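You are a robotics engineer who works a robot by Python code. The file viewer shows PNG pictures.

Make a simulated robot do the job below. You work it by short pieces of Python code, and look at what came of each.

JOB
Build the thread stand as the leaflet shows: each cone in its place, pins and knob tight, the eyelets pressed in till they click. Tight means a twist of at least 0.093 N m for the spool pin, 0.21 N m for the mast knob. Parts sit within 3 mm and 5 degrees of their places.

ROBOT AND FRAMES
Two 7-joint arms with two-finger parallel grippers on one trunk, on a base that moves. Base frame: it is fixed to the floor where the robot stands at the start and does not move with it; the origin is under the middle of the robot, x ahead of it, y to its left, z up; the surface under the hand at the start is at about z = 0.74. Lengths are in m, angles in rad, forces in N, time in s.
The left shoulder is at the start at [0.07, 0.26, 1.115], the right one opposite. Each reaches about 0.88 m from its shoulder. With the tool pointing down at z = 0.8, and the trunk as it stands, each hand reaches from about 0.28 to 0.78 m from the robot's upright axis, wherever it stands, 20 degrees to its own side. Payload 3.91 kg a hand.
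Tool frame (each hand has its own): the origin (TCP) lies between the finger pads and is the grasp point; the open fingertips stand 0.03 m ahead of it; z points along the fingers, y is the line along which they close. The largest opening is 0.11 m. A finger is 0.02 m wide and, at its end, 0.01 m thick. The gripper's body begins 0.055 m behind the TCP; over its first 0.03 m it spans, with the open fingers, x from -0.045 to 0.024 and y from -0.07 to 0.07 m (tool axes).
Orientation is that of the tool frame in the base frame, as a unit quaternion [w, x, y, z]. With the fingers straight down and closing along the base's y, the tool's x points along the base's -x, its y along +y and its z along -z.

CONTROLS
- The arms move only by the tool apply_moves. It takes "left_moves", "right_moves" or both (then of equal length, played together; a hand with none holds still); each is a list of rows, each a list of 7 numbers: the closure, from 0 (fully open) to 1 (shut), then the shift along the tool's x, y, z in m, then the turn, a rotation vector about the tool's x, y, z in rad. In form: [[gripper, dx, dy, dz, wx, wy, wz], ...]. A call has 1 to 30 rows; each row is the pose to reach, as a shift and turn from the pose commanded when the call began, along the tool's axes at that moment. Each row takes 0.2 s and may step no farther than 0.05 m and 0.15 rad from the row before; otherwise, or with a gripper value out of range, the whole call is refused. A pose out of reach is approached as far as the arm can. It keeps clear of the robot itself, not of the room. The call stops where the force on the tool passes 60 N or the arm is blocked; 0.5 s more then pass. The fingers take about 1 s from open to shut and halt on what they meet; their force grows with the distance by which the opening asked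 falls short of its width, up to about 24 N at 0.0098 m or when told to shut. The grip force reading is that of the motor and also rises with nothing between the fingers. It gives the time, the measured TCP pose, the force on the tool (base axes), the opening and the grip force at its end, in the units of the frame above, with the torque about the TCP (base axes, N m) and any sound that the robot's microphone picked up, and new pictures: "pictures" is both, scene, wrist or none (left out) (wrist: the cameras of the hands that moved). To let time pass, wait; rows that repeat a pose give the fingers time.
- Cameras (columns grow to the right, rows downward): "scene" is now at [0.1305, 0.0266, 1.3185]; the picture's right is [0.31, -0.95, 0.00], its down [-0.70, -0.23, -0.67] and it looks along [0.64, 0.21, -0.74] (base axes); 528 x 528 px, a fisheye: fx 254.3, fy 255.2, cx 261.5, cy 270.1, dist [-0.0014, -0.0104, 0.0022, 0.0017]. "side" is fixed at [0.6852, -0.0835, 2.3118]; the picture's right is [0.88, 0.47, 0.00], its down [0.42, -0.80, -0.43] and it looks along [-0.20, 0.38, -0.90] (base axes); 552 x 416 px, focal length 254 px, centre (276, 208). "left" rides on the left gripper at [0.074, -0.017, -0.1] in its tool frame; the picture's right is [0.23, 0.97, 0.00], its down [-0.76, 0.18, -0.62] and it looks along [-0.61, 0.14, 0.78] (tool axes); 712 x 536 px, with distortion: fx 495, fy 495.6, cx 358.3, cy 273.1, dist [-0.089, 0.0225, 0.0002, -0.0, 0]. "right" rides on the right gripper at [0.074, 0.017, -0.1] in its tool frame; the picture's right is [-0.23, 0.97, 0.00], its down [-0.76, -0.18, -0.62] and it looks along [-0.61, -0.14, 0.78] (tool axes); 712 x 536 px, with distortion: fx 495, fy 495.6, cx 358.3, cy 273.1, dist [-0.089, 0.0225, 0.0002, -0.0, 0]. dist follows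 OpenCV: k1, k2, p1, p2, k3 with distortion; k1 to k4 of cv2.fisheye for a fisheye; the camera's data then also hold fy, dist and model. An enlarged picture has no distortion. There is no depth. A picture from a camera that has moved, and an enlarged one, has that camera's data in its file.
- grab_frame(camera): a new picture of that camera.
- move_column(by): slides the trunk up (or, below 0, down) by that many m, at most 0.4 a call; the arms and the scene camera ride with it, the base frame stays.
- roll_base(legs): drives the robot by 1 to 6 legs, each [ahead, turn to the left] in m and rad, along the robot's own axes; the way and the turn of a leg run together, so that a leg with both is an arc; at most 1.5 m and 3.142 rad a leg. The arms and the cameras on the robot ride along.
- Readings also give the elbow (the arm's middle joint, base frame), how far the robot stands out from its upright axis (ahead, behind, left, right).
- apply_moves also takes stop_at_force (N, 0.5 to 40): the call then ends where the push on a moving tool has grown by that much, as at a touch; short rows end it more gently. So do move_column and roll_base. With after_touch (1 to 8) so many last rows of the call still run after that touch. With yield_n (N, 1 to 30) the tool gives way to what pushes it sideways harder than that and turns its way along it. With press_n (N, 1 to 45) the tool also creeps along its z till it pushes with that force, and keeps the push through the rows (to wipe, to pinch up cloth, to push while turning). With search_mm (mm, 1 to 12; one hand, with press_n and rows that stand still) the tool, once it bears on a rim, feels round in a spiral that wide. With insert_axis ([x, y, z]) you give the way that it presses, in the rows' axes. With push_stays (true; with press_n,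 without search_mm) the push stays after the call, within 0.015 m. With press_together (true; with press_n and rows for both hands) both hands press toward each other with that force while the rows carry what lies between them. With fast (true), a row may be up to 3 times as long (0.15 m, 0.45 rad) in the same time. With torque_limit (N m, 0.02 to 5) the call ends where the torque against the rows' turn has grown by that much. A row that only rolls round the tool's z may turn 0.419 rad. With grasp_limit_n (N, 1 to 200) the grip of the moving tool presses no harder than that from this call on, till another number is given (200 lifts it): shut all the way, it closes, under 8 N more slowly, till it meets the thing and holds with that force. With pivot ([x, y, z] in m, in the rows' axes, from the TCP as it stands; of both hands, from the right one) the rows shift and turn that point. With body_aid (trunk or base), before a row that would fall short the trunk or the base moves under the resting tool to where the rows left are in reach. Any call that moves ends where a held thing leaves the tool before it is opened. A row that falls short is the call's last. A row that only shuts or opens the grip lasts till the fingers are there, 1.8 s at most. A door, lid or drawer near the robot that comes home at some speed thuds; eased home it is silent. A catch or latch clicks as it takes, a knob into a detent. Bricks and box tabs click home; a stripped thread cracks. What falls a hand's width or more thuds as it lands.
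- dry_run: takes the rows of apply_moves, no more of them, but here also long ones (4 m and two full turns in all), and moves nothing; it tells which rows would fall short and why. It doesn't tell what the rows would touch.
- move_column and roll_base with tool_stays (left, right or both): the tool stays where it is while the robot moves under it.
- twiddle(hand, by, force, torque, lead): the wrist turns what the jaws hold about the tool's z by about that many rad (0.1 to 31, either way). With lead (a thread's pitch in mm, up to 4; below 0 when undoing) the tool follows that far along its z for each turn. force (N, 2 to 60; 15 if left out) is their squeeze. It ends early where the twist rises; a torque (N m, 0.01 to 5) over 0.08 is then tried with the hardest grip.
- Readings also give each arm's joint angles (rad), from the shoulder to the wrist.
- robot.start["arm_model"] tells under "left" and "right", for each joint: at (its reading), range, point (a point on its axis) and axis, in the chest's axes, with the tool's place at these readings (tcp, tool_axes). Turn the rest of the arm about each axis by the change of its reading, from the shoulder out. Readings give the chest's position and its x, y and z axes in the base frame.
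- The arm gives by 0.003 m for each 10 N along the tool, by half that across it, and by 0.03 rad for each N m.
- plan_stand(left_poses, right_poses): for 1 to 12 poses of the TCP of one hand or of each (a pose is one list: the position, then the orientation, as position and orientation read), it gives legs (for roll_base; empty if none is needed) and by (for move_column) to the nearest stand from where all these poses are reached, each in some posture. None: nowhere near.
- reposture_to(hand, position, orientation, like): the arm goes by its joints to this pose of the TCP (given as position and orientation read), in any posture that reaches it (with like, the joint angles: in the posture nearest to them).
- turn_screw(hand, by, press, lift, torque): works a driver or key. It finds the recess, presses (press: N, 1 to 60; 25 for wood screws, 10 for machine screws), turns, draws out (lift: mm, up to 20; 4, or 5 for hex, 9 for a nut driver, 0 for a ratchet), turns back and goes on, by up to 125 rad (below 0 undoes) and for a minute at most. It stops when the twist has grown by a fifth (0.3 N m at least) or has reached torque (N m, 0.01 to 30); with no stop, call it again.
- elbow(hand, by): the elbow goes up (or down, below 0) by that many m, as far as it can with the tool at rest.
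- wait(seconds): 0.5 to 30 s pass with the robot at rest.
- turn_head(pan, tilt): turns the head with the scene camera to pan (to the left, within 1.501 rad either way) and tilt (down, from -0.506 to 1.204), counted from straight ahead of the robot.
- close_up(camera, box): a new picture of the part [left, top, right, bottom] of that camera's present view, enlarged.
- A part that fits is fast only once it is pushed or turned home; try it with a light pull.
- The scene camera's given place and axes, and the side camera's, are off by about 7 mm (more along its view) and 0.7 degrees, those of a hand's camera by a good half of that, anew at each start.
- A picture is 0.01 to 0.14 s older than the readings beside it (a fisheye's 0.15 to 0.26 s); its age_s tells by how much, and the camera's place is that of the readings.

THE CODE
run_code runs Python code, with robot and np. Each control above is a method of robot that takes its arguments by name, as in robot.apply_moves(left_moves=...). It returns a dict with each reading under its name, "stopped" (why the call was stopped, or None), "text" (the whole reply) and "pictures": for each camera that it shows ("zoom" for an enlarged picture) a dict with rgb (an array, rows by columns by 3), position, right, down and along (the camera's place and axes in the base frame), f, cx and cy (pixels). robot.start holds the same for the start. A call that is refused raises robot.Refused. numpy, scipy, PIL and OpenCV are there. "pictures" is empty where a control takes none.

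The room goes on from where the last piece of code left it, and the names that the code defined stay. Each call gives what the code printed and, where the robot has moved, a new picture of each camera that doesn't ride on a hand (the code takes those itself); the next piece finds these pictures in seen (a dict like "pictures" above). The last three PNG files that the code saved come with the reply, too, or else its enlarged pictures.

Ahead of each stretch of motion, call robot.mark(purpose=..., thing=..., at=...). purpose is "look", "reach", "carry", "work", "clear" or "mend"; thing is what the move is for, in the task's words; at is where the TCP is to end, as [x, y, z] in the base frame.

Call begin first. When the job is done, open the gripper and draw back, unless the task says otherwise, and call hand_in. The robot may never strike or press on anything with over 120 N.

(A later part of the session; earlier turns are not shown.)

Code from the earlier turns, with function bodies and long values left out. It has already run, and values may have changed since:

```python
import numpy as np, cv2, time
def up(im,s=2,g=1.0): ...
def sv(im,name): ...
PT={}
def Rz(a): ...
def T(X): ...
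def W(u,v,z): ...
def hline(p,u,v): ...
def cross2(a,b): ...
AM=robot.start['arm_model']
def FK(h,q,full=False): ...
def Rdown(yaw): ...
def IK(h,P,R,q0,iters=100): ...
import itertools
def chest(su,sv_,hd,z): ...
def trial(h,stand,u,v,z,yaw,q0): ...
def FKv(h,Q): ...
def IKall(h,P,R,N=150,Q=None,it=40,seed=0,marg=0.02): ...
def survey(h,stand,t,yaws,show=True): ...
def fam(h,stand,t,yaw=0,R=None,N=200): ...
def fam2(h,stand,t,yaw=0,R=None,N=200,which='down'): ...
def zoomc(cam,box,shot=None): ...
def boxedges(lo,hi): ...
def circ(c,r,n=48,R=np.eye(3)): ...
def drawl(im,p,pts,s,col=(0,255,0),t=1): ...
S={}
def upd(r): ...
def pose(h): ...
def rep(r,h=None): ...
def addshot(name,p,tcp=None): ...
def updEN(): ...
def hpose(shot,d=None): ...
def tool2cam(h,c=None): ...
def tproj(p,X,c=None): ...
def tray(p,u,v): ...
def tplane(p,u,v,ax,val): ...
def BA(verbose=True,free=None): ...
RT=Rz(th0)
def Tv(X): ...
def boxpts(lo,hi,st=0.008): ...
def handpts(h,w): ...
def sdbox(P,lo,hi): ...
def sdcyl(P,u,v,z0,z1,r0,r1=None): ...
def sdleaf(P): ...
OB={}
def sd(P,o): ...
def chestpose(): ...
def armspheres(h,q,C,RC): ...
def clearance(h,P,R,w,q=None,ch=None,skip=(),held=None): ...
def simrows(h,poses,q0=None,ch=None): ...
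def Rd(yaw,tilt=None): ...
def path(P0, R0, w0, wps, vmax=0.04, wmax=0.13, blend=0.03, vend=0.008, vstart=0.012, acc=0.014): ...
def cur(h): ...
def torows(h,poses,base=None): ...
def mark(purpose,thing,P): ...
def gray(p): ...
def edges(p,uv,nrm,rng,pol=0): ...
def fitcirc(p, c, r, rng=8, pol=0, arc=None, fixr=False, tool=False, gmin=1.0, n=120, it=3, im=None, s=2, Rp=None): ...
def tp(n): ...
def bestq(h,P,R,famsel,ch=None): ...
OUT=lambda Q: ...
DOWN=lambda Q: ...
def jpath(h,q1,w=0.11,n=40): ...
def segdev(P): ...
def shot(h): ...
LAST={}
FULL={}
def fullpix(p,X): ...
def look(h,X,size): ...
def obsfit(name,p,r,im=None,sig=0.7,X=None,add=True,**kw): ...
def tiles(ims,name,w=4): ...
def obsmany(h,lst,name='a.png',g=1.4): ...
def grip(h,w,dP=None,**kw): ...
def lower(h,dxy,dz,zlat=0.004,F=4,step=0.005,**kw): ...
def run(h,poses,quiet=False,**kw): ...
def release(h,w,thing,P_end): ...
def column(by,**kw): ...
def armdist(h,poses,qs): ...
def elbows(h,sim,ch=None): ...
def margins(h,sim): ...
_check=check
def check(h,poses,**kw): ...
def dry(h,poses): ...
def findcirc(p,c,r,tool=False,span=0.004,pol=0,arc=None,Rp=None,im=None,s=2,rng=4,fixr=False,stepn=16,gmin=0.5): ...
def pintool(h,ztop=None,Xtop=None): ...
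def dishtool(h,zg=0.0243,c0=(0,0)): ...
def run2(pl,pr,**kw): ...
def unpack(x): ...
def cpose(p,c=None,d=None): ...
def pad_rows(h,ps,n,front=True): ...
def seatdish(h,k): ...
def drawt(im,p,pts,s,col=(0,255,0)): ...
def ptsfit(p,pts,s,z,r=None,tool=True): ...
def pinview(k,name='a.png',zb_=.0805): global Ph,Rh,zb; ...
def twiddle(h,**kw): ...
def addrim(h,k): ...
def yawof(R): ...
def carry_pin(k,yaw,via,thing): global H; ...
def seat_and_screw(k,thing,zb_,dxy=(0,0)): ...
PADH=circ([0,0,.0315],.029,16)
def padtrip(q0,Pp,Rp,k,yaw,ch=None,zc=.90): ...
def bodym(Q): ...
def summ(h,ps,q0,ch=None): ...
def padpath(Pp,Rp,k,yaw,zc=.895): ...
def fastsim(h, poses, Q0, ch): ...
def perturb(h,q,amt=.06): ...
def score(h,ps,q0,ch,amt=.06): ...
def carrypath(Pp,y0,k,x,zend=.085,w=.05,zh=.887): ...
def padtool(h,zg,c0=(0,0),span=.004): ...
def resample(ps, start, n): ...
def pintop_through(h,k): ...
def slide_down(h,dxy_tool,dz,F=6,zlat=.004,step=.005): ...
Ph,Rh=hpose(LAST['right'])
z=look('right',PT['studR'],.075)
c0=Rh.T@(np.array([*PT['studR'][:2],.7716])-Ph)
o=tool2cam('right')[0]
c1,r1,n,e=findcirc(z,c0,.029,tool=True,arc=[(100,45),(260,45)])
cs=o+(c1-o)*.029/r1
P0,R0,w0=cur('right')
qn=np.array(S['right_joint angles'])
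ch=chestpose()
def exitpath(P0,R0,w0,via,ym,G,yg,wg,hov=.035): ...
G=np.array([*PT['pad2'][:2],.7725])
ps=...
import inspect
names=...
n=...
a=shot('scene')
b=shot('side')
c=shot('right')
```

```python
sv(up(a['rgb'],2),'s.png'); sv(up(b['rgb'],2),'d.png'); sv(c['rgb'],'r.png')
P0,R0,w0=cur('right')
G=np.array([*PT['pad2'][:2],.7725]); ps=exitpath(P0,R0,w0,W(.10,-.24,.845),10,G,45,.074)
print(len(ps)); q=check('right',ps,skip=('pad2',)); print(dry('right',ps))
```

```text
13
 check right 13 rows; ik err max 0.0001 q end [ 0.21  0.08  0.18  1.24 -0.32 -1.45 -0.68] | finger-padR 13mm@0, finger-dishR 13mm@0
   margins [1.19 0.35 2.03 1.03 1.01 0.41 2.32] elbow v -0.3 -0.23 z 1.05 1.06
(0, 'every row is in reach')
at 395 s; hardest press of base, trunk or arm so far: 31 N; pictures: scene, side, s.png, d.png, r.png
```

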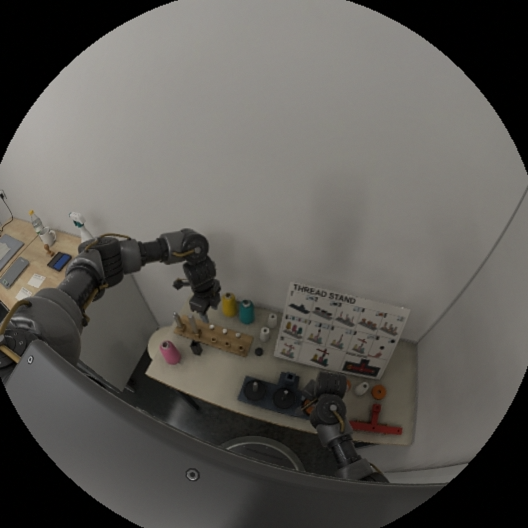

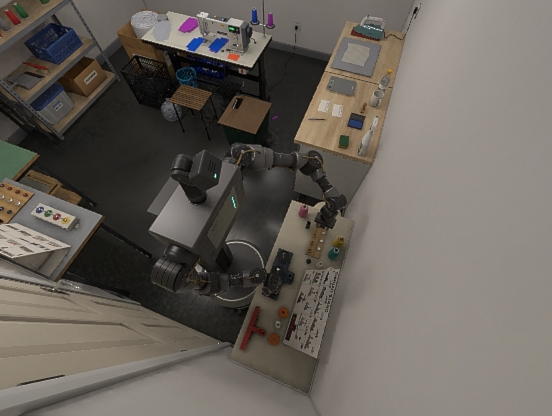

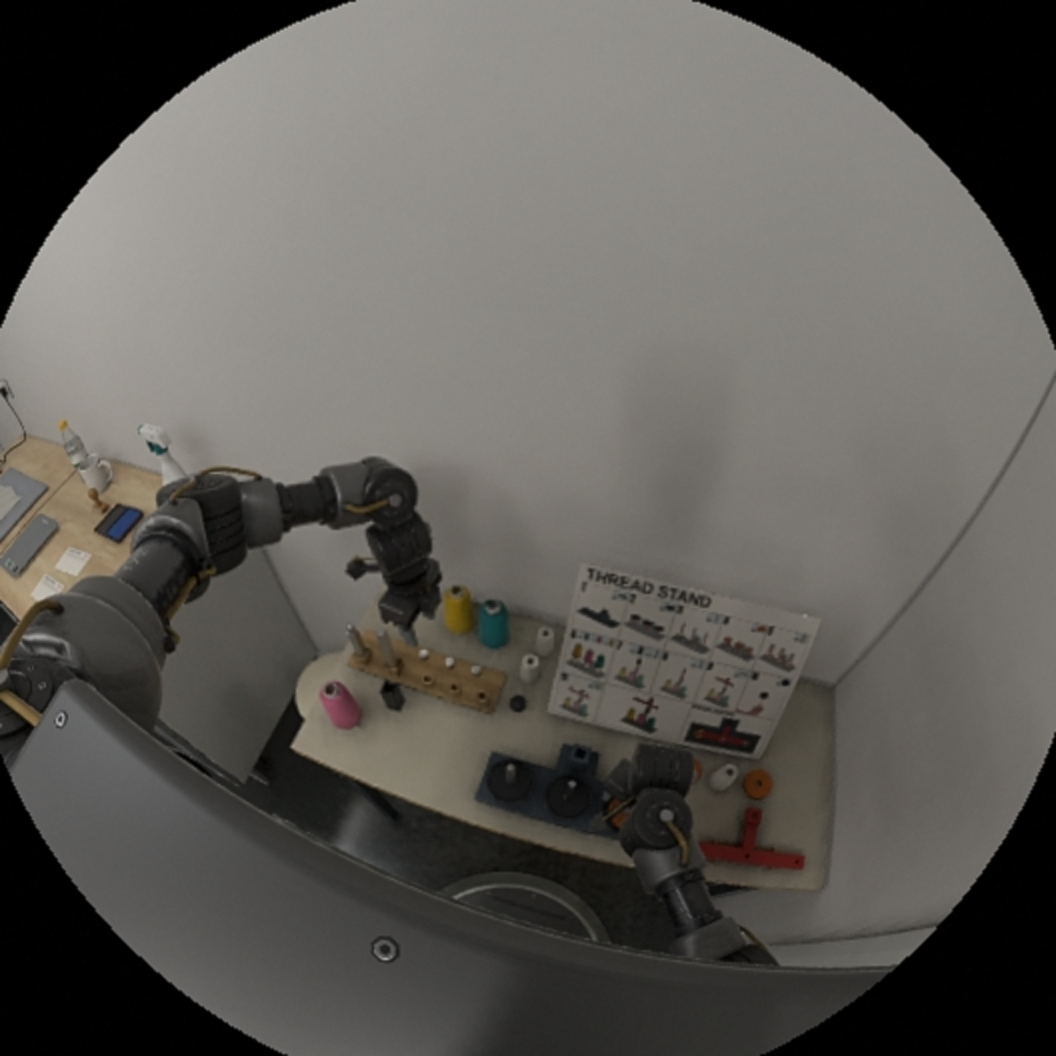

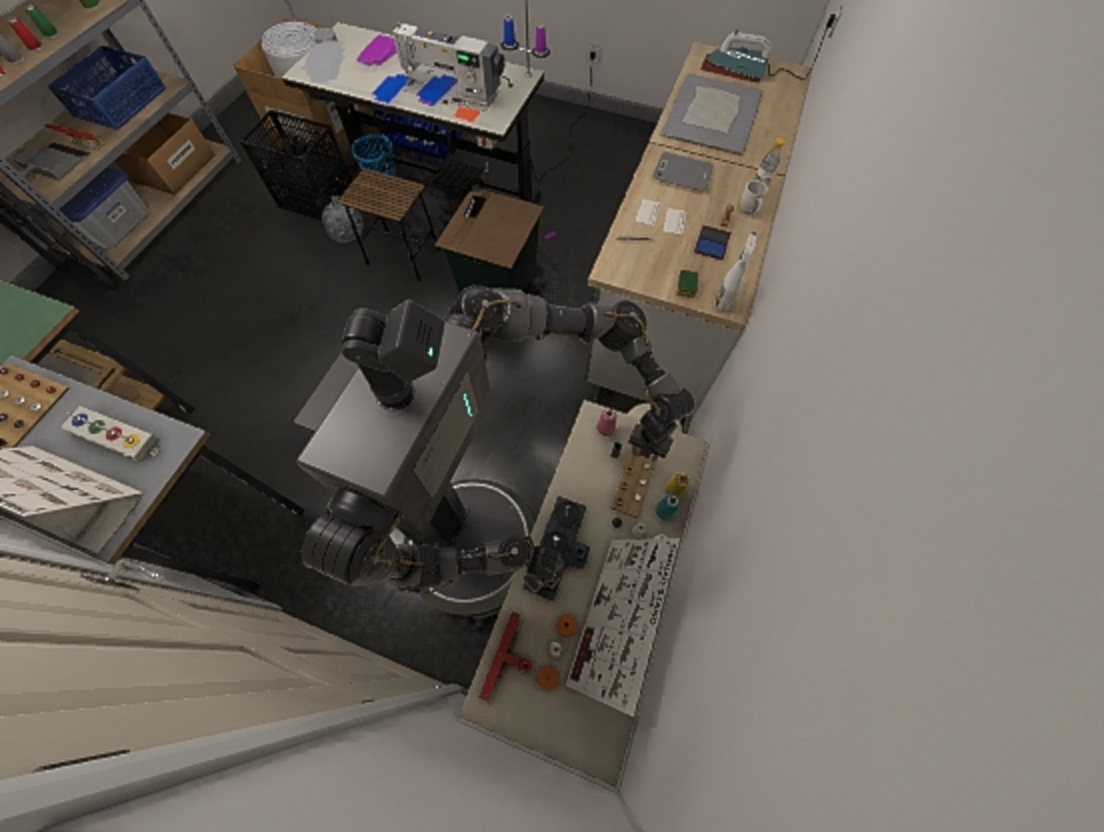

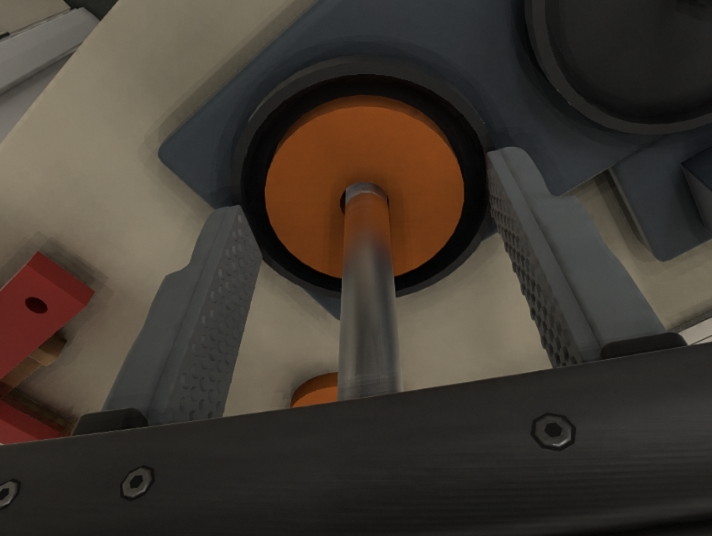

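```python
mark('reach','orange pad',G)
r=run('right',ps)
shot('right'); Ph,Rh=hpose(LAST['right'])
c0=Rh.T@(PT['pad2']-Ph); print('pred',c0)
c2,cs,im=padtool('right',c0[2],c0[:2]); sv(im,'a.png'); sv(FULL['right']['rgb'],'r.png')
```

```text
t 397.6 stopped: None
  right T [ 0.1033 -0.3384  0.8109] yaw 45.3 zdir [-0.0025  0.0012 -1.    ] w 0.0739 gf 0.0 F [0.5, -0.4, 0.8] M [0.01, 0.0, 0.0]
    q [0.204, 0.073, 0.183, 1.246, -0.316, -1.459, -0.686] el [-0.195 -0.296  1.065]
  * right joints allow a turn about the tool's z of : [3.665, -4.712]
  * hardest press of base, trunk or arm so far : 31 N
  * stops so far : 1
    off cmd mm [-1.6  2.2  3.4] mrad [1.2 2.5 4.7]
pred [ 0.0003 -0.0025  0.0622]
pad in tool [ 0.     -0.0027  0.0622] hole [ 0.0001 -0.0027  0.0622] r 29.09 7.18 by size [ 0.0003 -0.0026  0.0617] 60 120
at 398 s; hardest press of base, trunk or arm so far: 31 N; pictures: scene, side, a.png, r.png
```

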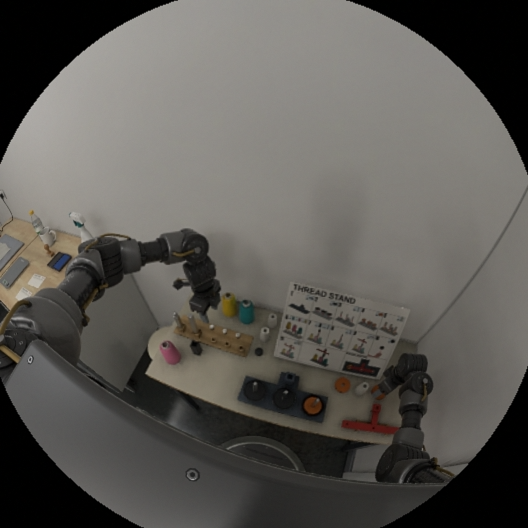

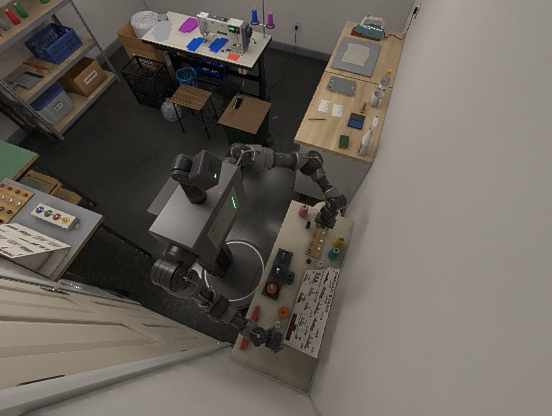

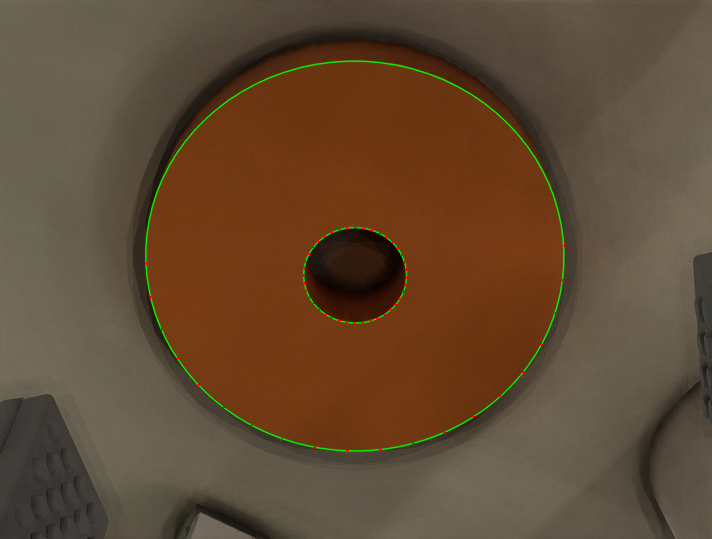

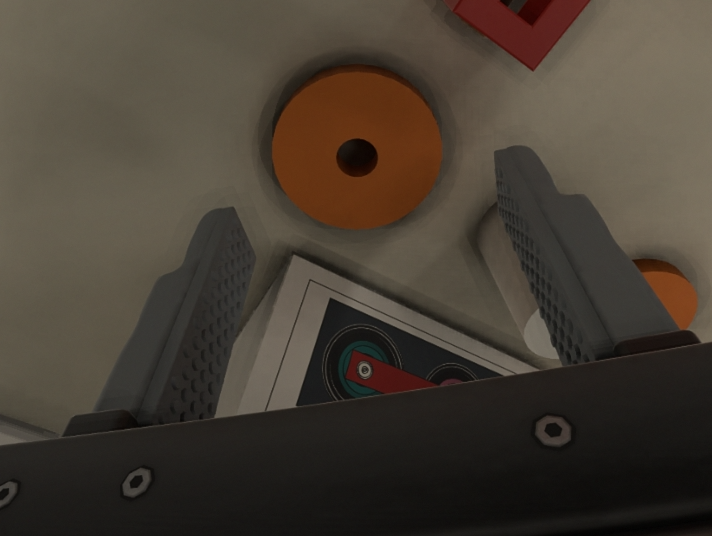

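```python
G=Ph+Rh@np.array([cs[0],cs[1],0.062-.0232]); print(T(G))
P0,R0,w0=cur('right'); ps=path(P0,R0,w0,[(G,None,None)],vend=.004)
print(len(ps),dry('right',ps)); check('right',ps,skip=('pad2',))
r=run('right',ps)
shot('right'); c2,cs,im=padtool('right',.0232); sv(im,'a.png'); sv(FULL['right']['rgb'],'r.png')
```

```text
[ 0.1051 -0.3407  0.7721]
3 (0, 'every row is in reach')
 check right 3 rows; ik err max 0.0000 q end [ 0.23  0.1   0.12  1.08 -0.28 -1.32 -0.68] | finger-table 2mm@2, finger-redarm 9mm@2
   margins [1.37 0.49 2.41 1.04 1.17 0.61 2.32] elbow v -0.31 -0.3 z 1.07 1.07
t 398.6 stopped: None
  right T [ 0.1048 -0.3384  0.772 ] yaw 45.3 zdir [-0.0025  0.0012 -1.    ] w 0.0739 gf 0.1 F [0.0, -0.8, 0.0] M [0.0, 0.03, -0.01]
    q [0.237, 0.101, 0.126, 1.073, -0.279, -1.314, -0.681] el [-0.182 -0.306  1.07 ]
  * right joints allow a turn about the tool's z of : [6.283, -4.712]
  * hardest press of base, trunk or arm so far : 31 N
  * stops so far : 1
    off cmd mm [-0.3  2.3 -0.1] mrad [1.2 2.5 4.7]
pad in tool [ 0.0013 -0.0015  0.0232] hole [ 0.0014 -0.0014  0.0232] r 28.65 7.08 by size [ 0.0006 -0.0017  0.0246] 60 120
at 399 s; hardest press of base, trunk or arm so far: 31 N; pictures: scene, side, a.png, r.png
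```

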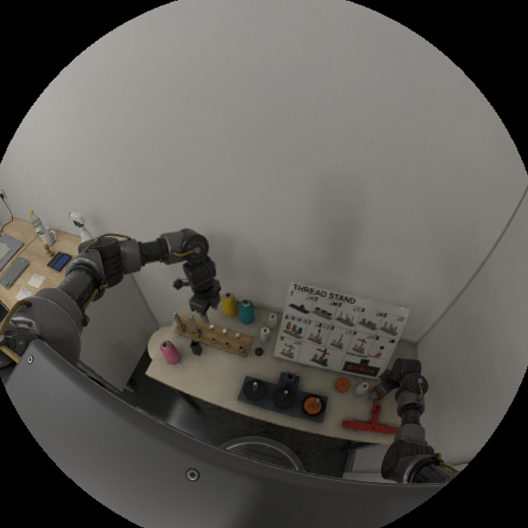

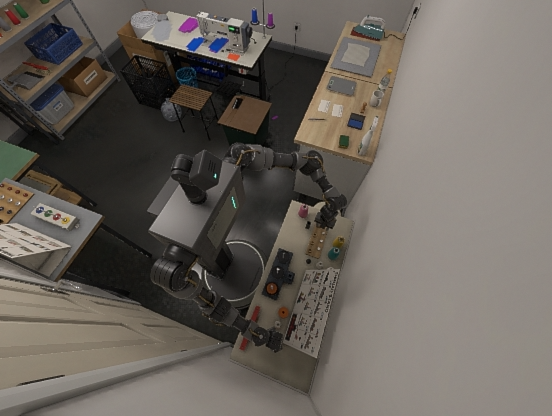

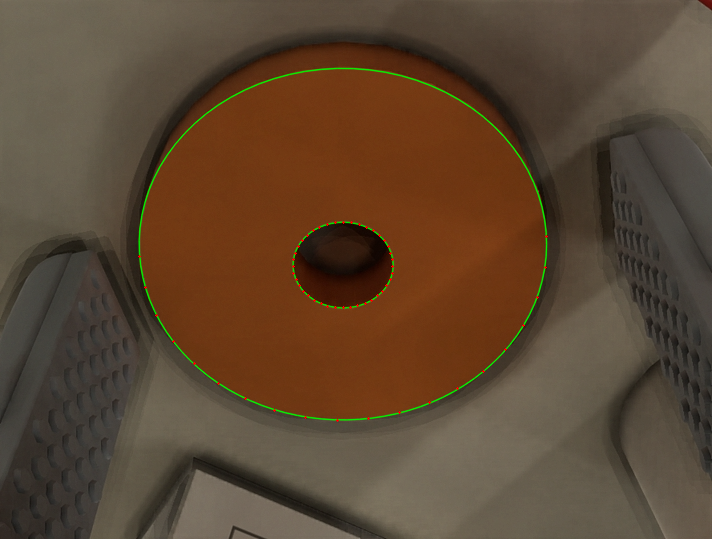

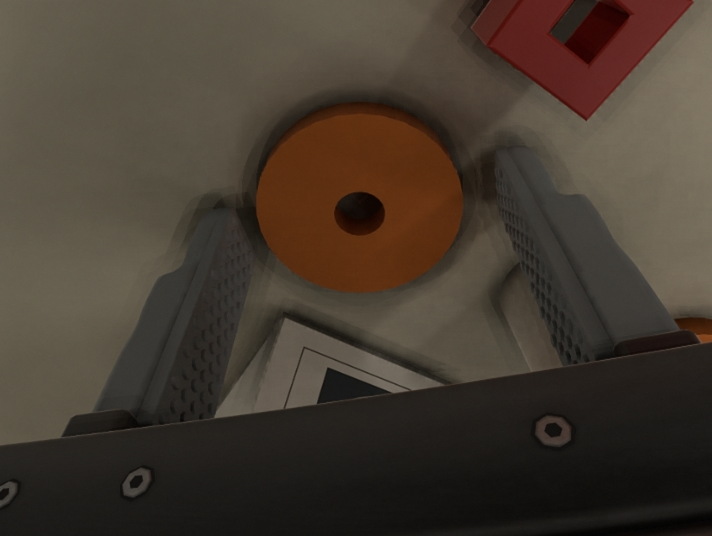

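```python
r=grip('right',.044)
shot('right'); c2,cs,im=padtool('right',.0245); sv(im,'a.png')
OB.pop('pad2',None)
P0,R0,w0=cur('right'); q0=np.array(S['right_joint angles']); ch=chestpose()
res=[]
for y1 in (-30,0,20,45):
  for y2 in (-30,0,20,45,60):
    for uv,vv in ((.13,-.2),(.09,-.2),(.05,-.2),(.13,-.12)):
        ps=carrypath(P0,45,'M',(y1,y2,uv,vv),w=.044)
        s,qe,inf=score('right',ps,q0,ch); res.append((round(s,3),y1,y2,uv,vv,np.round(inf,2),qe.round(2),len(ps)))
res.sort(key=lambda x:-x[0])
for x in res[:10]: print(x)
```

```text
t 399.4 stopped: None
  right T [ 0.105  -0.3384  0.7719] yaw 45.3 zdir [-0.0025  0.0012 -1.    ] w 0.0567 gf 24.2 F [-0.3, 0.8, 0.2] M [-0.01, -0.01, -0.02]
    q [0.237, 0.101, 0.126, 1.072, -0.279, -1.314, -0.681] el [-0.181 -0.305  1.071]
  * right joints allow a turn about the tool's z of : [6.283, -4.712]
  * hardest press of base, trunk or arm so far : 31 N
  * stops so far : 1
    off cmd mm [-0.1  2.3 -0.2] mrad [1.2 2.5 4.7]
pad in tool [ 0.0003 -0.0001  0.0245] hole [ 0.0004 -0.      0.0245] r 29.05 7.18 by size [ 0.0005 -0.      0.0243] 58 120
(np.float64(0.005), -30, 45, 0.13, -0.12, array([ 0.25,  0.01, -0.31, -0.04]), array([ 0.13, -0.12, -0.73,  1.28,  0.  , -1.45, -0.06]), 24)
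(np.float64(0.004), -30, 60, 0.13, -0.12, array([ 0.25,  0.01, -0.31, -0.04]), array([ 0.14, -0.11, -0.73,  1.28, -0.1 , -1.45, -0.23]), 26)
(np.float64(0.003), 20, 45, 0.13, -0.12, array([ 0.25,  0.01, -0.31, -0.04]), array([ 0.13, -0.11, -0.73,  1.28, -0.05, -1.45, -0.01]), 16)
(np.float64(0.002), 20, 20, 0.13, -0.12, array([ 0.25, -0.  , -0.31, -0.04]), array([ 0.12, -0.13, -0.74,  1.28,  0.12, -1.45,  0.27]), 16)
(np.float64(0.002), 45, 45, 0.13, -0.12, array([ 0.25,  0.01, -0.31, -0.04]), array([ 0.14, -0.11, -0.73,  1.28, -0.08, -1.45,  0.01]), 16)
(np.float64(0.001), 45, 20, 0.13, -0.12, array([ 0.25, -0.  , -0.31, -0.04]), array([ 0.12, -0.13, -0.74,  1.28,  0.09, -1.45,  0.29]), 16)
(np.float64(-0.0), -30, 45, 0.13, -0.2, array([ 0.25,  0.01, -0.31, -0.04]), array([ 0.13, -0.12, -0.73,  1.28, -0.02, -1.45, -0.04]), 24)
(np.float64(-0.0), 0, 45, 0.13, -0.12, array([ 0.25,  0.01, -0.31, -0.04]), array([ 0.13, -0.11, -0.73,  1.28, -0.03, -1.45, -0.03]), 17)
(np.float64(0.0), 0, 60, 0.13, -0.12, array([ 0.25,  0.  , -0.31, -0.04]), array([ 0.14, -0.11, -0.73,  1.28, -0.13, -1.45, -0.2 ]), 19)
(np.float64(-0.0), 20, 60, 0.13, -0.12, array([ 0.25,  0.  , -0.31, -0.04]), array([ 0.14, -0.1 , -0.72,  1.27, -0.15, -1.45, -0.18]), 16)
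at 399 s; hardest press of base, trunk or arm so far: 31 N; pictures: scene, side, a.png
```

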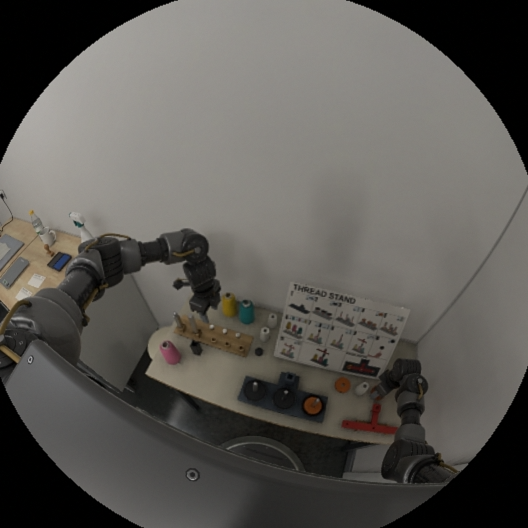

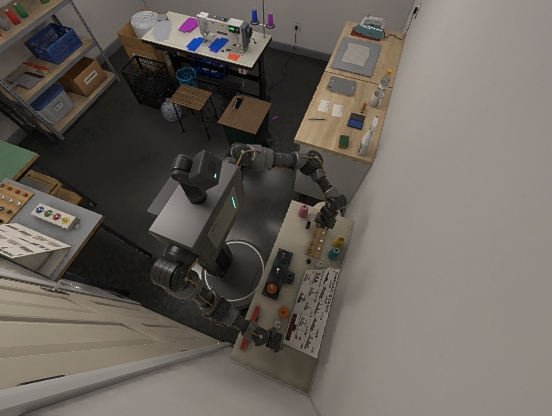

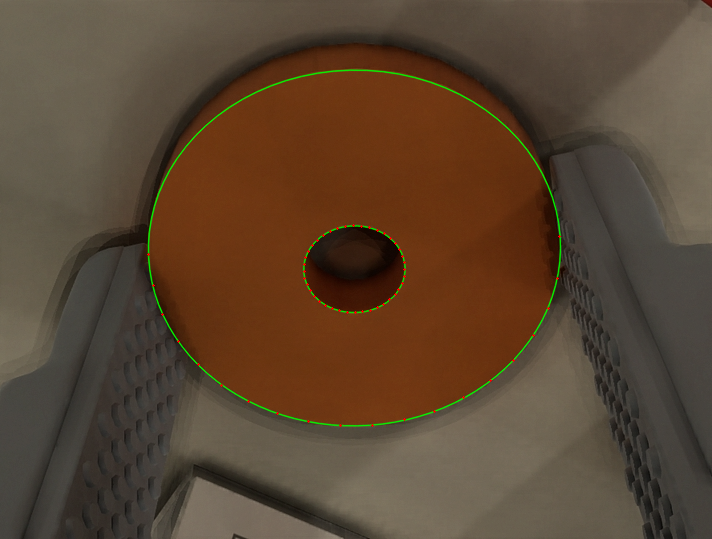

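```python
for x in [(45,45,.12,-.14),(45,45,.10,-.16),(20,45,.13,-.12)]:
    full=carrypath(P0,45,'M',x,w=.044)
    print(x,len(full),dry('right',full))
    ps=carrypath(P0,45,'M',x,w=.044,zend=0)
    check('right',ps,held=PADH)
```

```text
(45, 45, 0.12, -0.14) 16 (0, 'every row is in reach')
 check right 14 rows; ik err max 0.0001 q end [ 0.11 -0.11 -0.7   1.58 -0.1  -1.73  0.01] | held-holdR 11mm@2, finger-holdR 12mm@2, held-pinM 13mm@11, finger-pinM 15mm@11
   margins [1.26 0.29 1.87 0.91 1.15 0.25 2.33] elbow v -0.3 -0.2 z 1.06 1.07
(45, 45, 0.1, -0.16) 15 (0, 'every row is in reach')
 check right 13 rows; ik err max 0.0000 q end [ 0.11 -0.12 -0.69  1.58 -0.13 -1.73  0.02] | held-pinM 13mm@10, held-holdR 14mm@2, finger-pinM 15mm@10
   margins [1.26 0.29 1.88 0.9  1.15 0.25 2.33] elbow v -0.3 -0.2 z 1.06 1.07
(20, 45, 0.13, -0.12) 16 (0, 'every row is in reach')
 check right 14 rows; ik err max 0.0001 q end [ 0.11 -0.11 -0.71  1.58 -0.06 -1.73 -0.03] | held-holdR 10mm@2, finger-holdR 12mm@2, held-pinM 13mm@11, finger-pinM 15mm@11
   margins [1.26 0.29 1.85 0.92 1.16 0.25 2.33] elbow v -0.3 -0.2 z 1.06 1.07
at 399 s; hardest press of base, trunk or arm so far: 31 N; pictures: scene, side
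```

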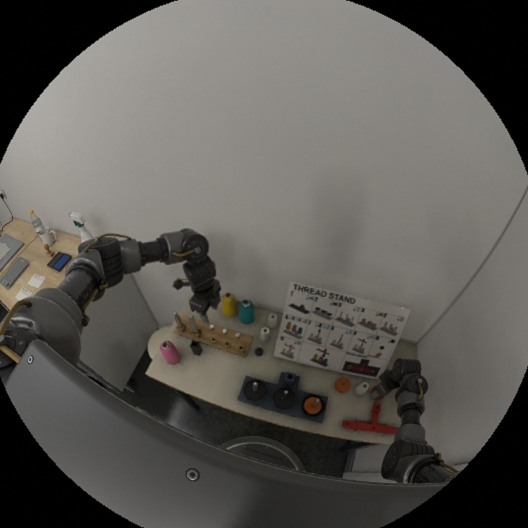

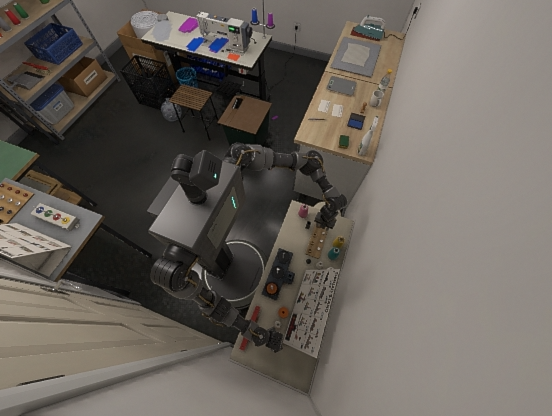

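```python
H=PT['topM'].copy(); H[2]=.887
ps=path(P0,R0,w0,[(P0+[0,0,.075],None,None,.04),(W(.105,-.16,.895),None,None,.06),(H+[0,0,.008],None,None,.008),(H,None,None)],vend=.005)
print(len(ps),dry('right',ps)); check('right',ps,held=PADH)
if dry('right',ps)[0]==0:
    mark('carry','orange pad',H-[0,0,.0835])
    r=run('right',ps)
    shot('right'); Ph,Rh=hpose(LAST['right'])
    c2,cs,im=padtool('right',.0245); c,im2=pintop_through('right','M'); tiles([im,im2],'a.png',2)
```

```text
14 (0, 'every row is in reach')
 check right 14 rows; ik err max 0.0001 q end [ 0.11 -0.12 -0.68  1.57 -0.16 -1.73  0.04] | held-pinM 14mm@11, finger-pinM 15mm@11
   margins [1.26 0.28 1.89 0.9  1.13 0.25 2.32] elbow v -0.3 -0.2 z 1.06 1.07
t 402.7 stopped: None
  right T [-0.0042  0.0027  0.8888] yaw 45.3 zdir [-0.0025  0.0012 -1.    ] w 0.0567 gf 23.7 F [0.9, -0.4, -0.2] M [0.02, 0.01, 0.06]
    q [0.096, -0.119, -0.675, 1.588, -0.171, -1.738, 0.047] el [-0.239 -0.198  1.06 ]
  * right joints allow a turn about the tool's z of : [4.014, -0.524]
  * hardest press of base, trunk or arm so far : 31 N
  * stops so far : 1
    off cmd mm [-3.9  1.6  1.8] mrad [1.2 2.5 4.7]
pad in tool [ 0.0003 -0.0001  0.0245] hole [ 0.0003 -0.      0.0245] r 29.08 7.19 by size [ 0.0005 -0.      0.0242] 58 119
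pin top [-0.0018 -0.003   0.0393] pred [-0.0018 -0.0039  0.0393] 50
at 403 s; hardest press of base, trunk or arm so far: 31 N; pictures: scene, side, a.png
```

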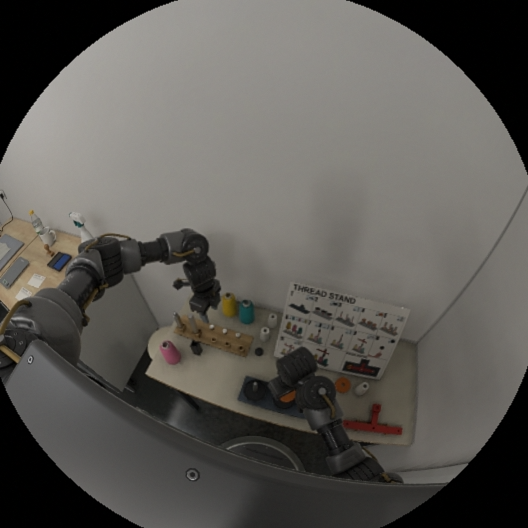

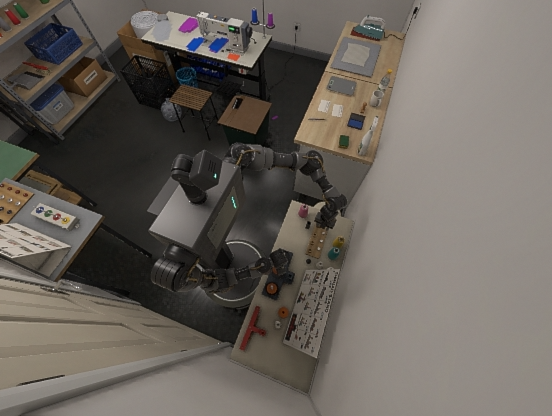

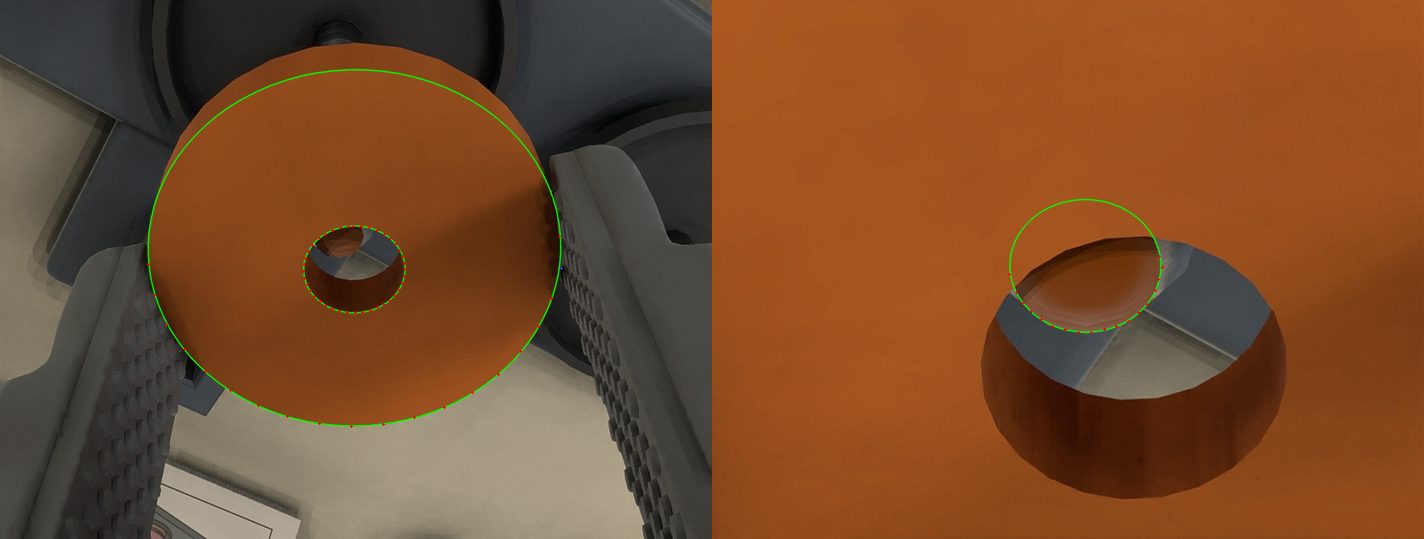

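```python
def nudge(h,dw,dz,gain=.85,**kw):
    P,R,w=cur(h); d=np.array([dw[0],dw[1],0.])*gain
    return run(h,[(P+d*.8-[0,0,dz*.5],R,w),(P+d-[0,0,dz],R,w)],**kw)
Ptar=Ph+Rh@np.array([c[0]-c2[0],c[1]-c2[1],0])
nudge('right',Ptar-Ph,.004,gain=.75)
Pn=pose('right')[0]; print('resid',(RT.T@(Ptar-Pn)*1e3).round(1))
shot('right'); Ph,Rh=hpose(LAST['right']); c,im2=pintop_through('right','M'); sv(im2,'a.png')
e=c[:2]-c2[:2]; print(e)
if np.linalg.norm(e)<.002:
    r=slide_down('right',e*.6,cur('right')[0][2]-.8035,F=9)
    shot('right'); sv(FULL['right']['rgb'],'r.png')
```

```text
t 403.4 stopped: None
  right T [-0.0012  0.0017  0.8832] yaw 45.3 zdir [-0.0025  0.0012 -1.    ] w 0.0567 gf 23.6 F [-0.1, -1.4, 0.0] M [0.0, -0.01, 0.0]
    q [0.101, -0.119, -0.672, 1.567, -0.171, -1.721, 0.045] el [-0.236 -0.199  1.059]
  * right joints allow a turn about the tool's z of : [3.316, -0.524]
  * hardest press of base, trunk or arm so far : 31 N
  * stops so far : 1
    off cmd mm [-3.6  1.   0.2] mrad [1.2 2.5 4.7]
resid [0.6 0.2 5.8]
pin top [-0.0003 -0.0009  0.0346] pred [-0.0003 -0.0007  0.0346] 53
[-0.0007 -0.0009]
t 407.4 stopped: None
  right T [-0.0004  0.0007  0.805 ] yaw 45.1 zdir [-0.0013  0.0038 -1.    ] w 0.0567 gf 23.7 F [1.2, 1.4, 1.1] M [0.08, -0.04, -0.01]
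    q [0.138, -0.103, -0.717, 1.286, -0.15, -1.456, 0.066] el [-0.225 -0.206  1.06 ]
  * right joints allow a turn about the tool's z of : [0.524, -5.411]
  * hardest press of base, trunk or arm so far : 31 N
  * stops so far : 1
    off cmd mm [-3.4  0.1  1.5] mrad [3.8 1.3 1.1]
at 407 s; hardest press of base, trunk or arm so far: 31 N; pictures: scene, side, a.png, r.png
```

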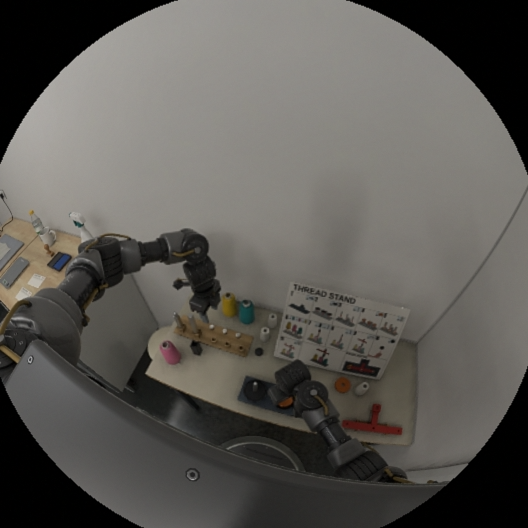

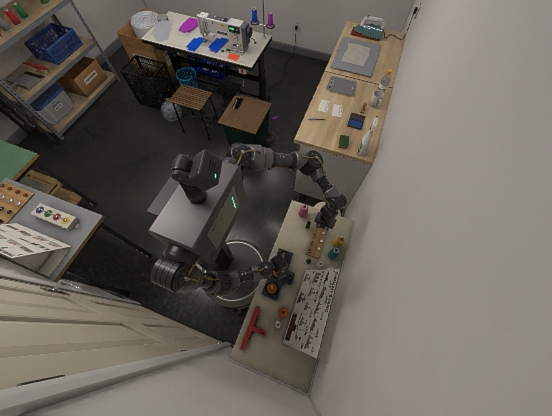

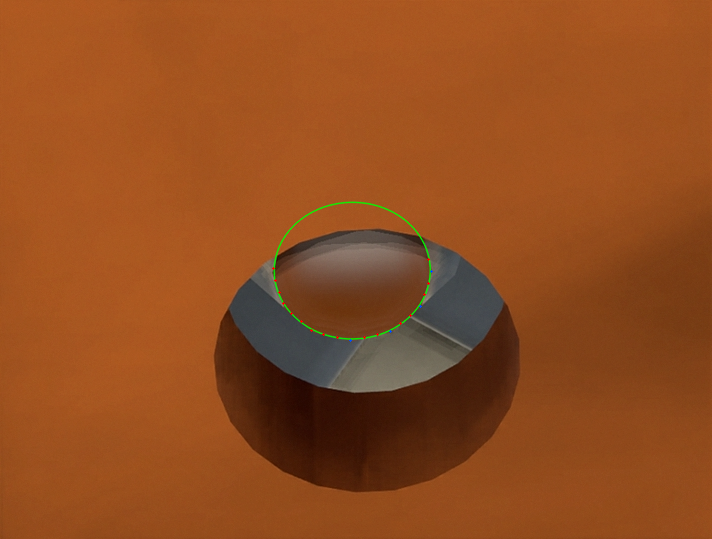

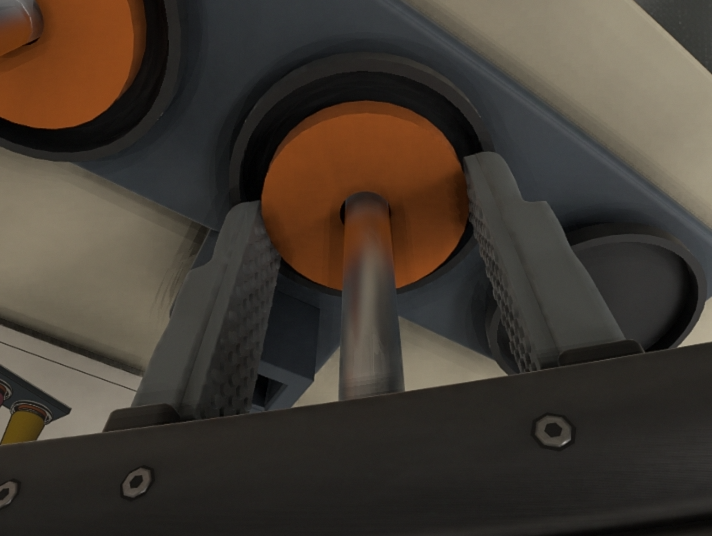

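```python
mark('clear','orange pad',pose('right')[0])
r=grip('right',.07)
shot('right'); c2,cs,im=padtool('right',.033); Ph,Rh=hpose(LAST['right']); print(T(Ph+Rh@cs)); sv(FULL['right']['rgb'],'r.png')
OB['padM']=('cyl',*tp('topM')[:2],.76,.772,.029,.029)
G1=np.array([*PT['pad1'][:2],.772]); ch=chestpose()
Pl,Rl,wl=cur('left')
for yg in (-45,-60,45):
    ps=path(Pl,Rl,wl,[(W(.10,-.05,.93),Rd(yg),.074,.08),(G1+[0,0,.08],None,None,.03),(G1,None,None)])
    print(yg,len(ps),dry('left',ps)); check('left',ps,skip=('pad1',))
print(AM['left']['range'],AM['right']['range'])
```

```text
t 408.2 stopped: None
  right T [0.0004 0.0004 0.8031] yaw 45.2 zdir [-0.0013  0.0038 -1.    ] w 0.0697 gf 0.2 F [0.3, -0.2, 0.3] M [0.0, -0.01, 0.03]
    q [0.14, -0.103, -0.717, 1.285, -0.15, -1.454, 0.066] el [-0.225 -0.206  1.06 ]
  * right joints allow a turn about the tool's z of : [0.524, -5.411]
  * hardest press of base, trunk or arm so far : 31 N
  * stops so far : 1
    off cmd mm [-2.7 -0.2 -0.4] mrad [3.8 1.3 2.9]
pad in tool [-0.0013 -0.0004  0.033 ] hole [-0.0012 -0.0003  0.033 ] r 29.56 7.27 by size [ 0.0002 -0.      0.0306] 52 71
[-0.0003  0.0002  0.773 ]
-45 18 (10, 'left hand would fall short: row 10, 11, 12, 13, 14, 15, 16, 17, 18 (row 10: the arm would meet the other arm; short by 0.006 m and 0.017 rad; no clear posture reaches the last pose from here; with body_aid the robot looks for a place from which the rows are in reach)')
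 check left 18 rows; ik err max 0.0774 q end [ 0.58 -0.39 -0.91  0.48 -0.42 -0.98  0.57] | finger-table 2mm@17, finger-leaf 7mm@17, finger-redarm 10mm@17, body-leaf 14mm@17, finger-holdR 15mm@17
   margins [1.71 0.01 1.08 0.45 0.01 0.7  1.21] elbow v 0.08 0.45 z 1.15 1.27
-60 18 (12, "left hand would fall short: row 12, 13, 14, 15, 16, 17, 18 (row 12: the arm would meet the robot's body; short by 0.006 m and 0.0 rad; no clear posture reaches the last pose from here; with body_aid the robot looks for a place from which the rows are in reach)")
 check left 18 rows; ik err max 0.0770 q end [ 0.58 -0.39 -0.93  0.48 -0.43 -0.97  0.33] | finger-leaf 2mm@17, finger-table 2mm@17, finger-redarm 8mm@17, body-leaf 12mm@17
   margins [1.71 0.01 1.06 0.45 0.02 0.7  1.45] elbow v 0.08 0.45 z 1.15 1.27
45 27 (17, 'left hand would fall short: row 17, 18, 19, 20, 22, 23, 24, 25, 26, 27 (row 17: joint 5, 7 at its end (1 is at the shoulder); short by 0.013 m and 0.087 rad; no clear posture reaches the last pose from here; with body_aid the robot looks for a place from which the rows are in reach)')
 check left 27 rows; ik err max 0.0776 q end [ 0.57 -0.39 -0.89  0.49 -0.4  -1.    2.11] | finger-table 2mm@26, finger-leaf 7mm@26, body-leaf 14mm@26
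   margins [1.69 0.01 1.13 0.45 0.01 0.68 0.01] elbow v 0.09 0.45 z 1.14 1.27
[[-1.15192, 2.96706], [-0.40143, 2.56563], [-2.56563, 2.56563], [0.03491, 2.51327], [-1.46608, 1.46608], [-2.00713, 2.00713], [-3.00197, 3.00197]] [[-1.15192, 2.96706], [-0.40143, 2.56563], [-2.56563, 2.56563], [0.03491, 2.51327], [-1.46608, 1.46608], [-2.00713, 2.00713], [-3.00197, 3.00197]]
at 408 s; hardest press of base, trunk or arm so far: 31 N; pictures: scene, side, r.png
```

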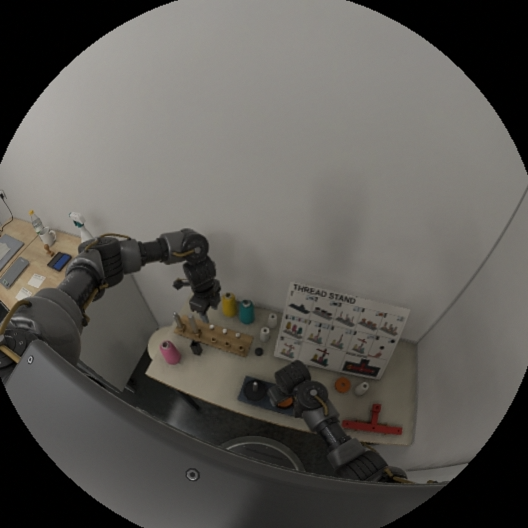

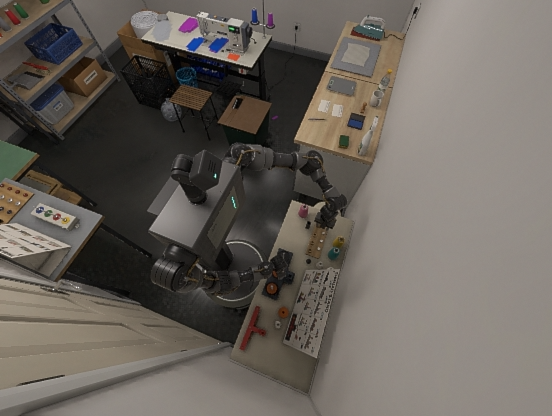

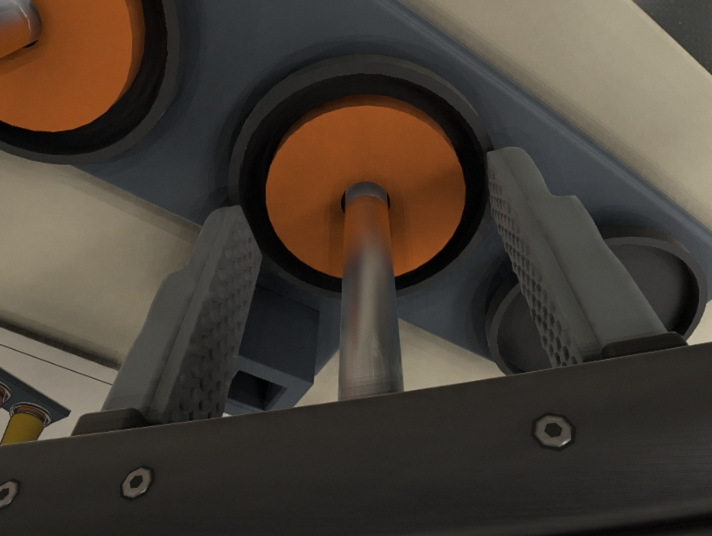

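```python
def manifold(h,P,R,ch=None,N=500,sel=None):
    C,RC=ch or chestpose(); Q,E,m=IKall(h,RC.T@(P-C),RC.T@R,N=N)
    Et=Tv(C+E@RC.T); k=(Q[:,5]<0)&(Q[:,1]<1.6)
    if sel is not None: k&=sel(Q)
    Q,Et,m=Q[k],Et[k],m[k]; o=np.argsort(Q[:,2]); return Q[o],Et[o],m[o]
def showman(h,P,R,n=9,**kw):
    Q,Et,m=manifold(h,P,R,**kw)
    if not len(Q): print('  none'); return
    for i in np.unique(np.searchsorted(Q[:,2],np.linspace(Q[0,2],Q[-1,2],n)).clip(0,len(Q)-1)):
        print('  ',Q[i].round(2),'el',Et[i].round(2),'m %.2f b %.2f'%(m[i],bodym(Q[i:i+1])[0]))
for nm,P,y in (('L hi',W(0,.101,.887),45),('L lo',W(0,.101,.803),45),('pad1',G1,45),('pad1 up',G1+[0,0,.11],45),('M now',W(0,0,.803),45)):
    print(nm,y); showman('right',P,Rd(y))
```

```text
L hi 45
   [ 1.13 -0.38 -2.11  1.13 -1.07 -0.21  2.33] el [ 0.   -0.1   1.27] m 0.02 b 0.10
   [ 1.01 -0.33 -1.87  1.07 -1.21 -0.41  2.17] el [-0.01 -0.12  1.23] m 0.08 b 0.12
   [ 0.95 -0.3  -1.73  1.04 -1.28 -0.53  2.09] el [-0.02 -0.13  1.22] m 0.10 b 0.13
   [ 0.86 -0.29 -1.55  1.01 -1.35 -0.69  1.98] el [-0.03 -0.13  1.2 ] m 0.11 b 0.11
   [ 0.73 -0.28 -1.29  0.97 -1.42 -0.94  1.82] el [-0.05 -0.13  1.17] m 0.04 b 0.06
   [ 0.26 -0.36 -1.03  1.16  0.95 -1.62 -0.69] el [-0.19 -0.11  1.1 ] m 0.04 b -0.21
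   [ 0.23 -0.28 -0.85  1.29 -0.08 -1.65  0.16] el [-0.2  -0.14  1.08] m 0.12 b -0.14
   [ 0.33 -0.32 -0.67  1.13 -1.06 -1.61  0.99] el [-0.16 -0.13  1.1 ] m 0.08 b -0.14
L lo 45
   [ 0.79 -0.38 -1.8   0.65 -1.02 -0.49  1.74] el [-0.06 -0.1   1.18] m 0.02 b -0.01
   [ 0.76 -0.36 -1.67  0.65 -1.02 -0.59  1.65] el [-0.06 -0.1   1.17] m 0.04 b -0.00
   [ 0.71 -0.34 -1.54  0.65 -1.01 -0.71  1.54] el [-0.07 -0.11  1.17] m 0.06 b -0.00
   [ 0.67 -0.32 -1.41  0.67 -0.99 -0.82  1.43] el [-0.08 -0.12  1.16] m 0.08 b -0.00
   [ 0.61 -0.3  -1.27  0.7  -0.95 -0.95  1.29] el [-0.09 -0.13  1.14] m 0.10 b -0.01
   [ 0.56 -0.29 -1.18  0.73 -0.9  -1.03  1.18] el [-0.1  -0.13  1.13] m 0.11 b -0.02
   [ 0.47 -0.28 -1.03  0.8  -0.76 -1.18  0.95] el [-0.12 -0.14  1.12] m 0.12 b -0.05
   [ 0.37 -0.27 -0.92  0.89 -0.51 -1.29  0.64] el [-0.15 -0.14  1.1 ] m 0.13 b -0.08
   [ 0.21 -0.38 -0.81  0.91  0.4  -1.32 -0.32] el [-0.2 -0.1  1.1] m 0.02 b -0.25
pad1 45
   [ 1.11  0.11 -2.47  1.04 -0.54 -0.    1.92] el [ 0.03 -0.29  1.24] m 0.09 b 0.59
   [ 1.01  0.2  -2.11  0.98 -0.74 -0.15  1.65] el [ 0.01 -0.32  1.21] m 0.45 b 0.65
   [ 0.87  0.25 -1.71  0.93 -0.89 -0.35  1.37] el [-0.02 -0.33  1.18] m 0.57 b 0.66
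   [ 0.74  0.27 -1.36  0.9  -0.97 -0.55  1.14] el [-0.04 -0.34  1.16] m 0.50 b 0.62
   [ 0.62  0.25 -1.04  0.89 -0.99 -0.76  0.91] el [-0.07 -0.34  1.13] m 0.48 b 0.55
   [ 0.47  0.2  -0.66  0.92 -0.91 -1.01  0.58] el [-0.11 -0.32  1.1 ] m 0.55 b 0.43
   [ 0.32  0.09 -0.32  1.02 -0.6  -1.25  0.06] el [-0.15 -0.29  1.08] m 0.49 b 0.26
   [ 0.28 -0.23  0.02  1.    0.69 -1.21 -1.41] el [-0.17 -0.18  1.08] m 0.17 b -0.07
   [ 0.4  -0.37  0.37  0.91  0.93 -0.97 -1.87] el [-0.13 -0.14  1.11] m 0.03 b -0.17
pad1 up 45
   [ 1.43  0.16 -2.55  1.49 -0.57 -0.07  2.13] el [ 0.07 -0.31  1.35] m 0.02 b 0.66
   [ 1.28  0.3  -2.19  1.45 -0.84 -0.19  1.93] el [ 0.05 -0.36  1.31] m 0.38 b 0.80
   [ 1.12  0.38 -1.84  1.4  -1.06 -0.34  1.76] el [ 0.02 -0.38  1.26] m 0.40 b 0.86
   [ 0.95  0.4  -1.49  1.36 -1.25 -0.51  1.61] el [-0.01 -0.39  1.22] m 0.22 b 0.84
   [ 0.78  0.38 -1.15  1.31 -1.41 -0.71  1.48] el [-0.04 -0.38  1.18] m 0.06 b 0.75
   [ 0.36  0.   -0.58  1.3   1.44 -1.77 -1.69] el [-0.14 -0.25  1.08] m 0.02 b 0.19
   [ 0.26  0.01 -0.45  1.44  0.89 -1.73 -1.24] el [-0.18 -0.26  1.07] m 0.28 b 0.16
   [ 0.19 -0.06 -0.09  1.51 -0.3  -1.71 -0.41] el [-0.2  -0.24  1.06] m 0.30 b 0.07
   [ 0.33 -0.13  0.24  1.3  -1.44 -1.77  0.45] el [-0.15 -0.22  1.08] m 0.02 b 0.05
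M now 45
   [ 1.14 -0.29 -2.55  1.22 -0.66 -0.14  2.43] el [ 0.02 -0.14  1.26] m 0.02 b 0.19
   [ 1.03 -0.17 -2.25  1.18 -0.86 -0.29  2.2 ] el [ 0.01 -0.18  1.22] m 0.23 b 0.28
   [ 0.94 -0.11 -2.03  1.15 -0.97 -0.42  2.04] el [-0.01 -0.2   1.2 ] m 0.29 b 0.32
   [ 0.84 -0.06 -1.8   1.11 -1.06 -0.58  1.87] el [-0.02 -0.22  1.17] m 0.34 b 0.33
   [ 0.69 -0.02 -1.47  1.09 -1.14 -0.81  1.65] el [-0.06 -0.23  1.14] m 0.33 b 0.30
   [ 0.57 -0.02 -1.24  1.08 -1.15 -0.98  1.46] el [-0.09 -0.23  1.11] m 0.32 b 0.26
   [ 0.47 -0.03 -1.04  1.1  -1.11 -1.14  1.26] el [-0.12 -0.23  1.1 ] m 0.35 b 0.20
   [ 0.3  -0.06 -0.79  1.17 -0.89 -1.34  0.85] el [-0.17 -0.22  1.07] m 0.35 b 0.11
   [ 0.08 -0.38 -0.55  1.12  1.04 -1.25 -1.21] el [-0.24 -0.11  1.09] m 0.02 b -0.25
at 408 s; hardest press of base, trunk or arm so far: 31 N; pictures: none, as the robot has not moved
```

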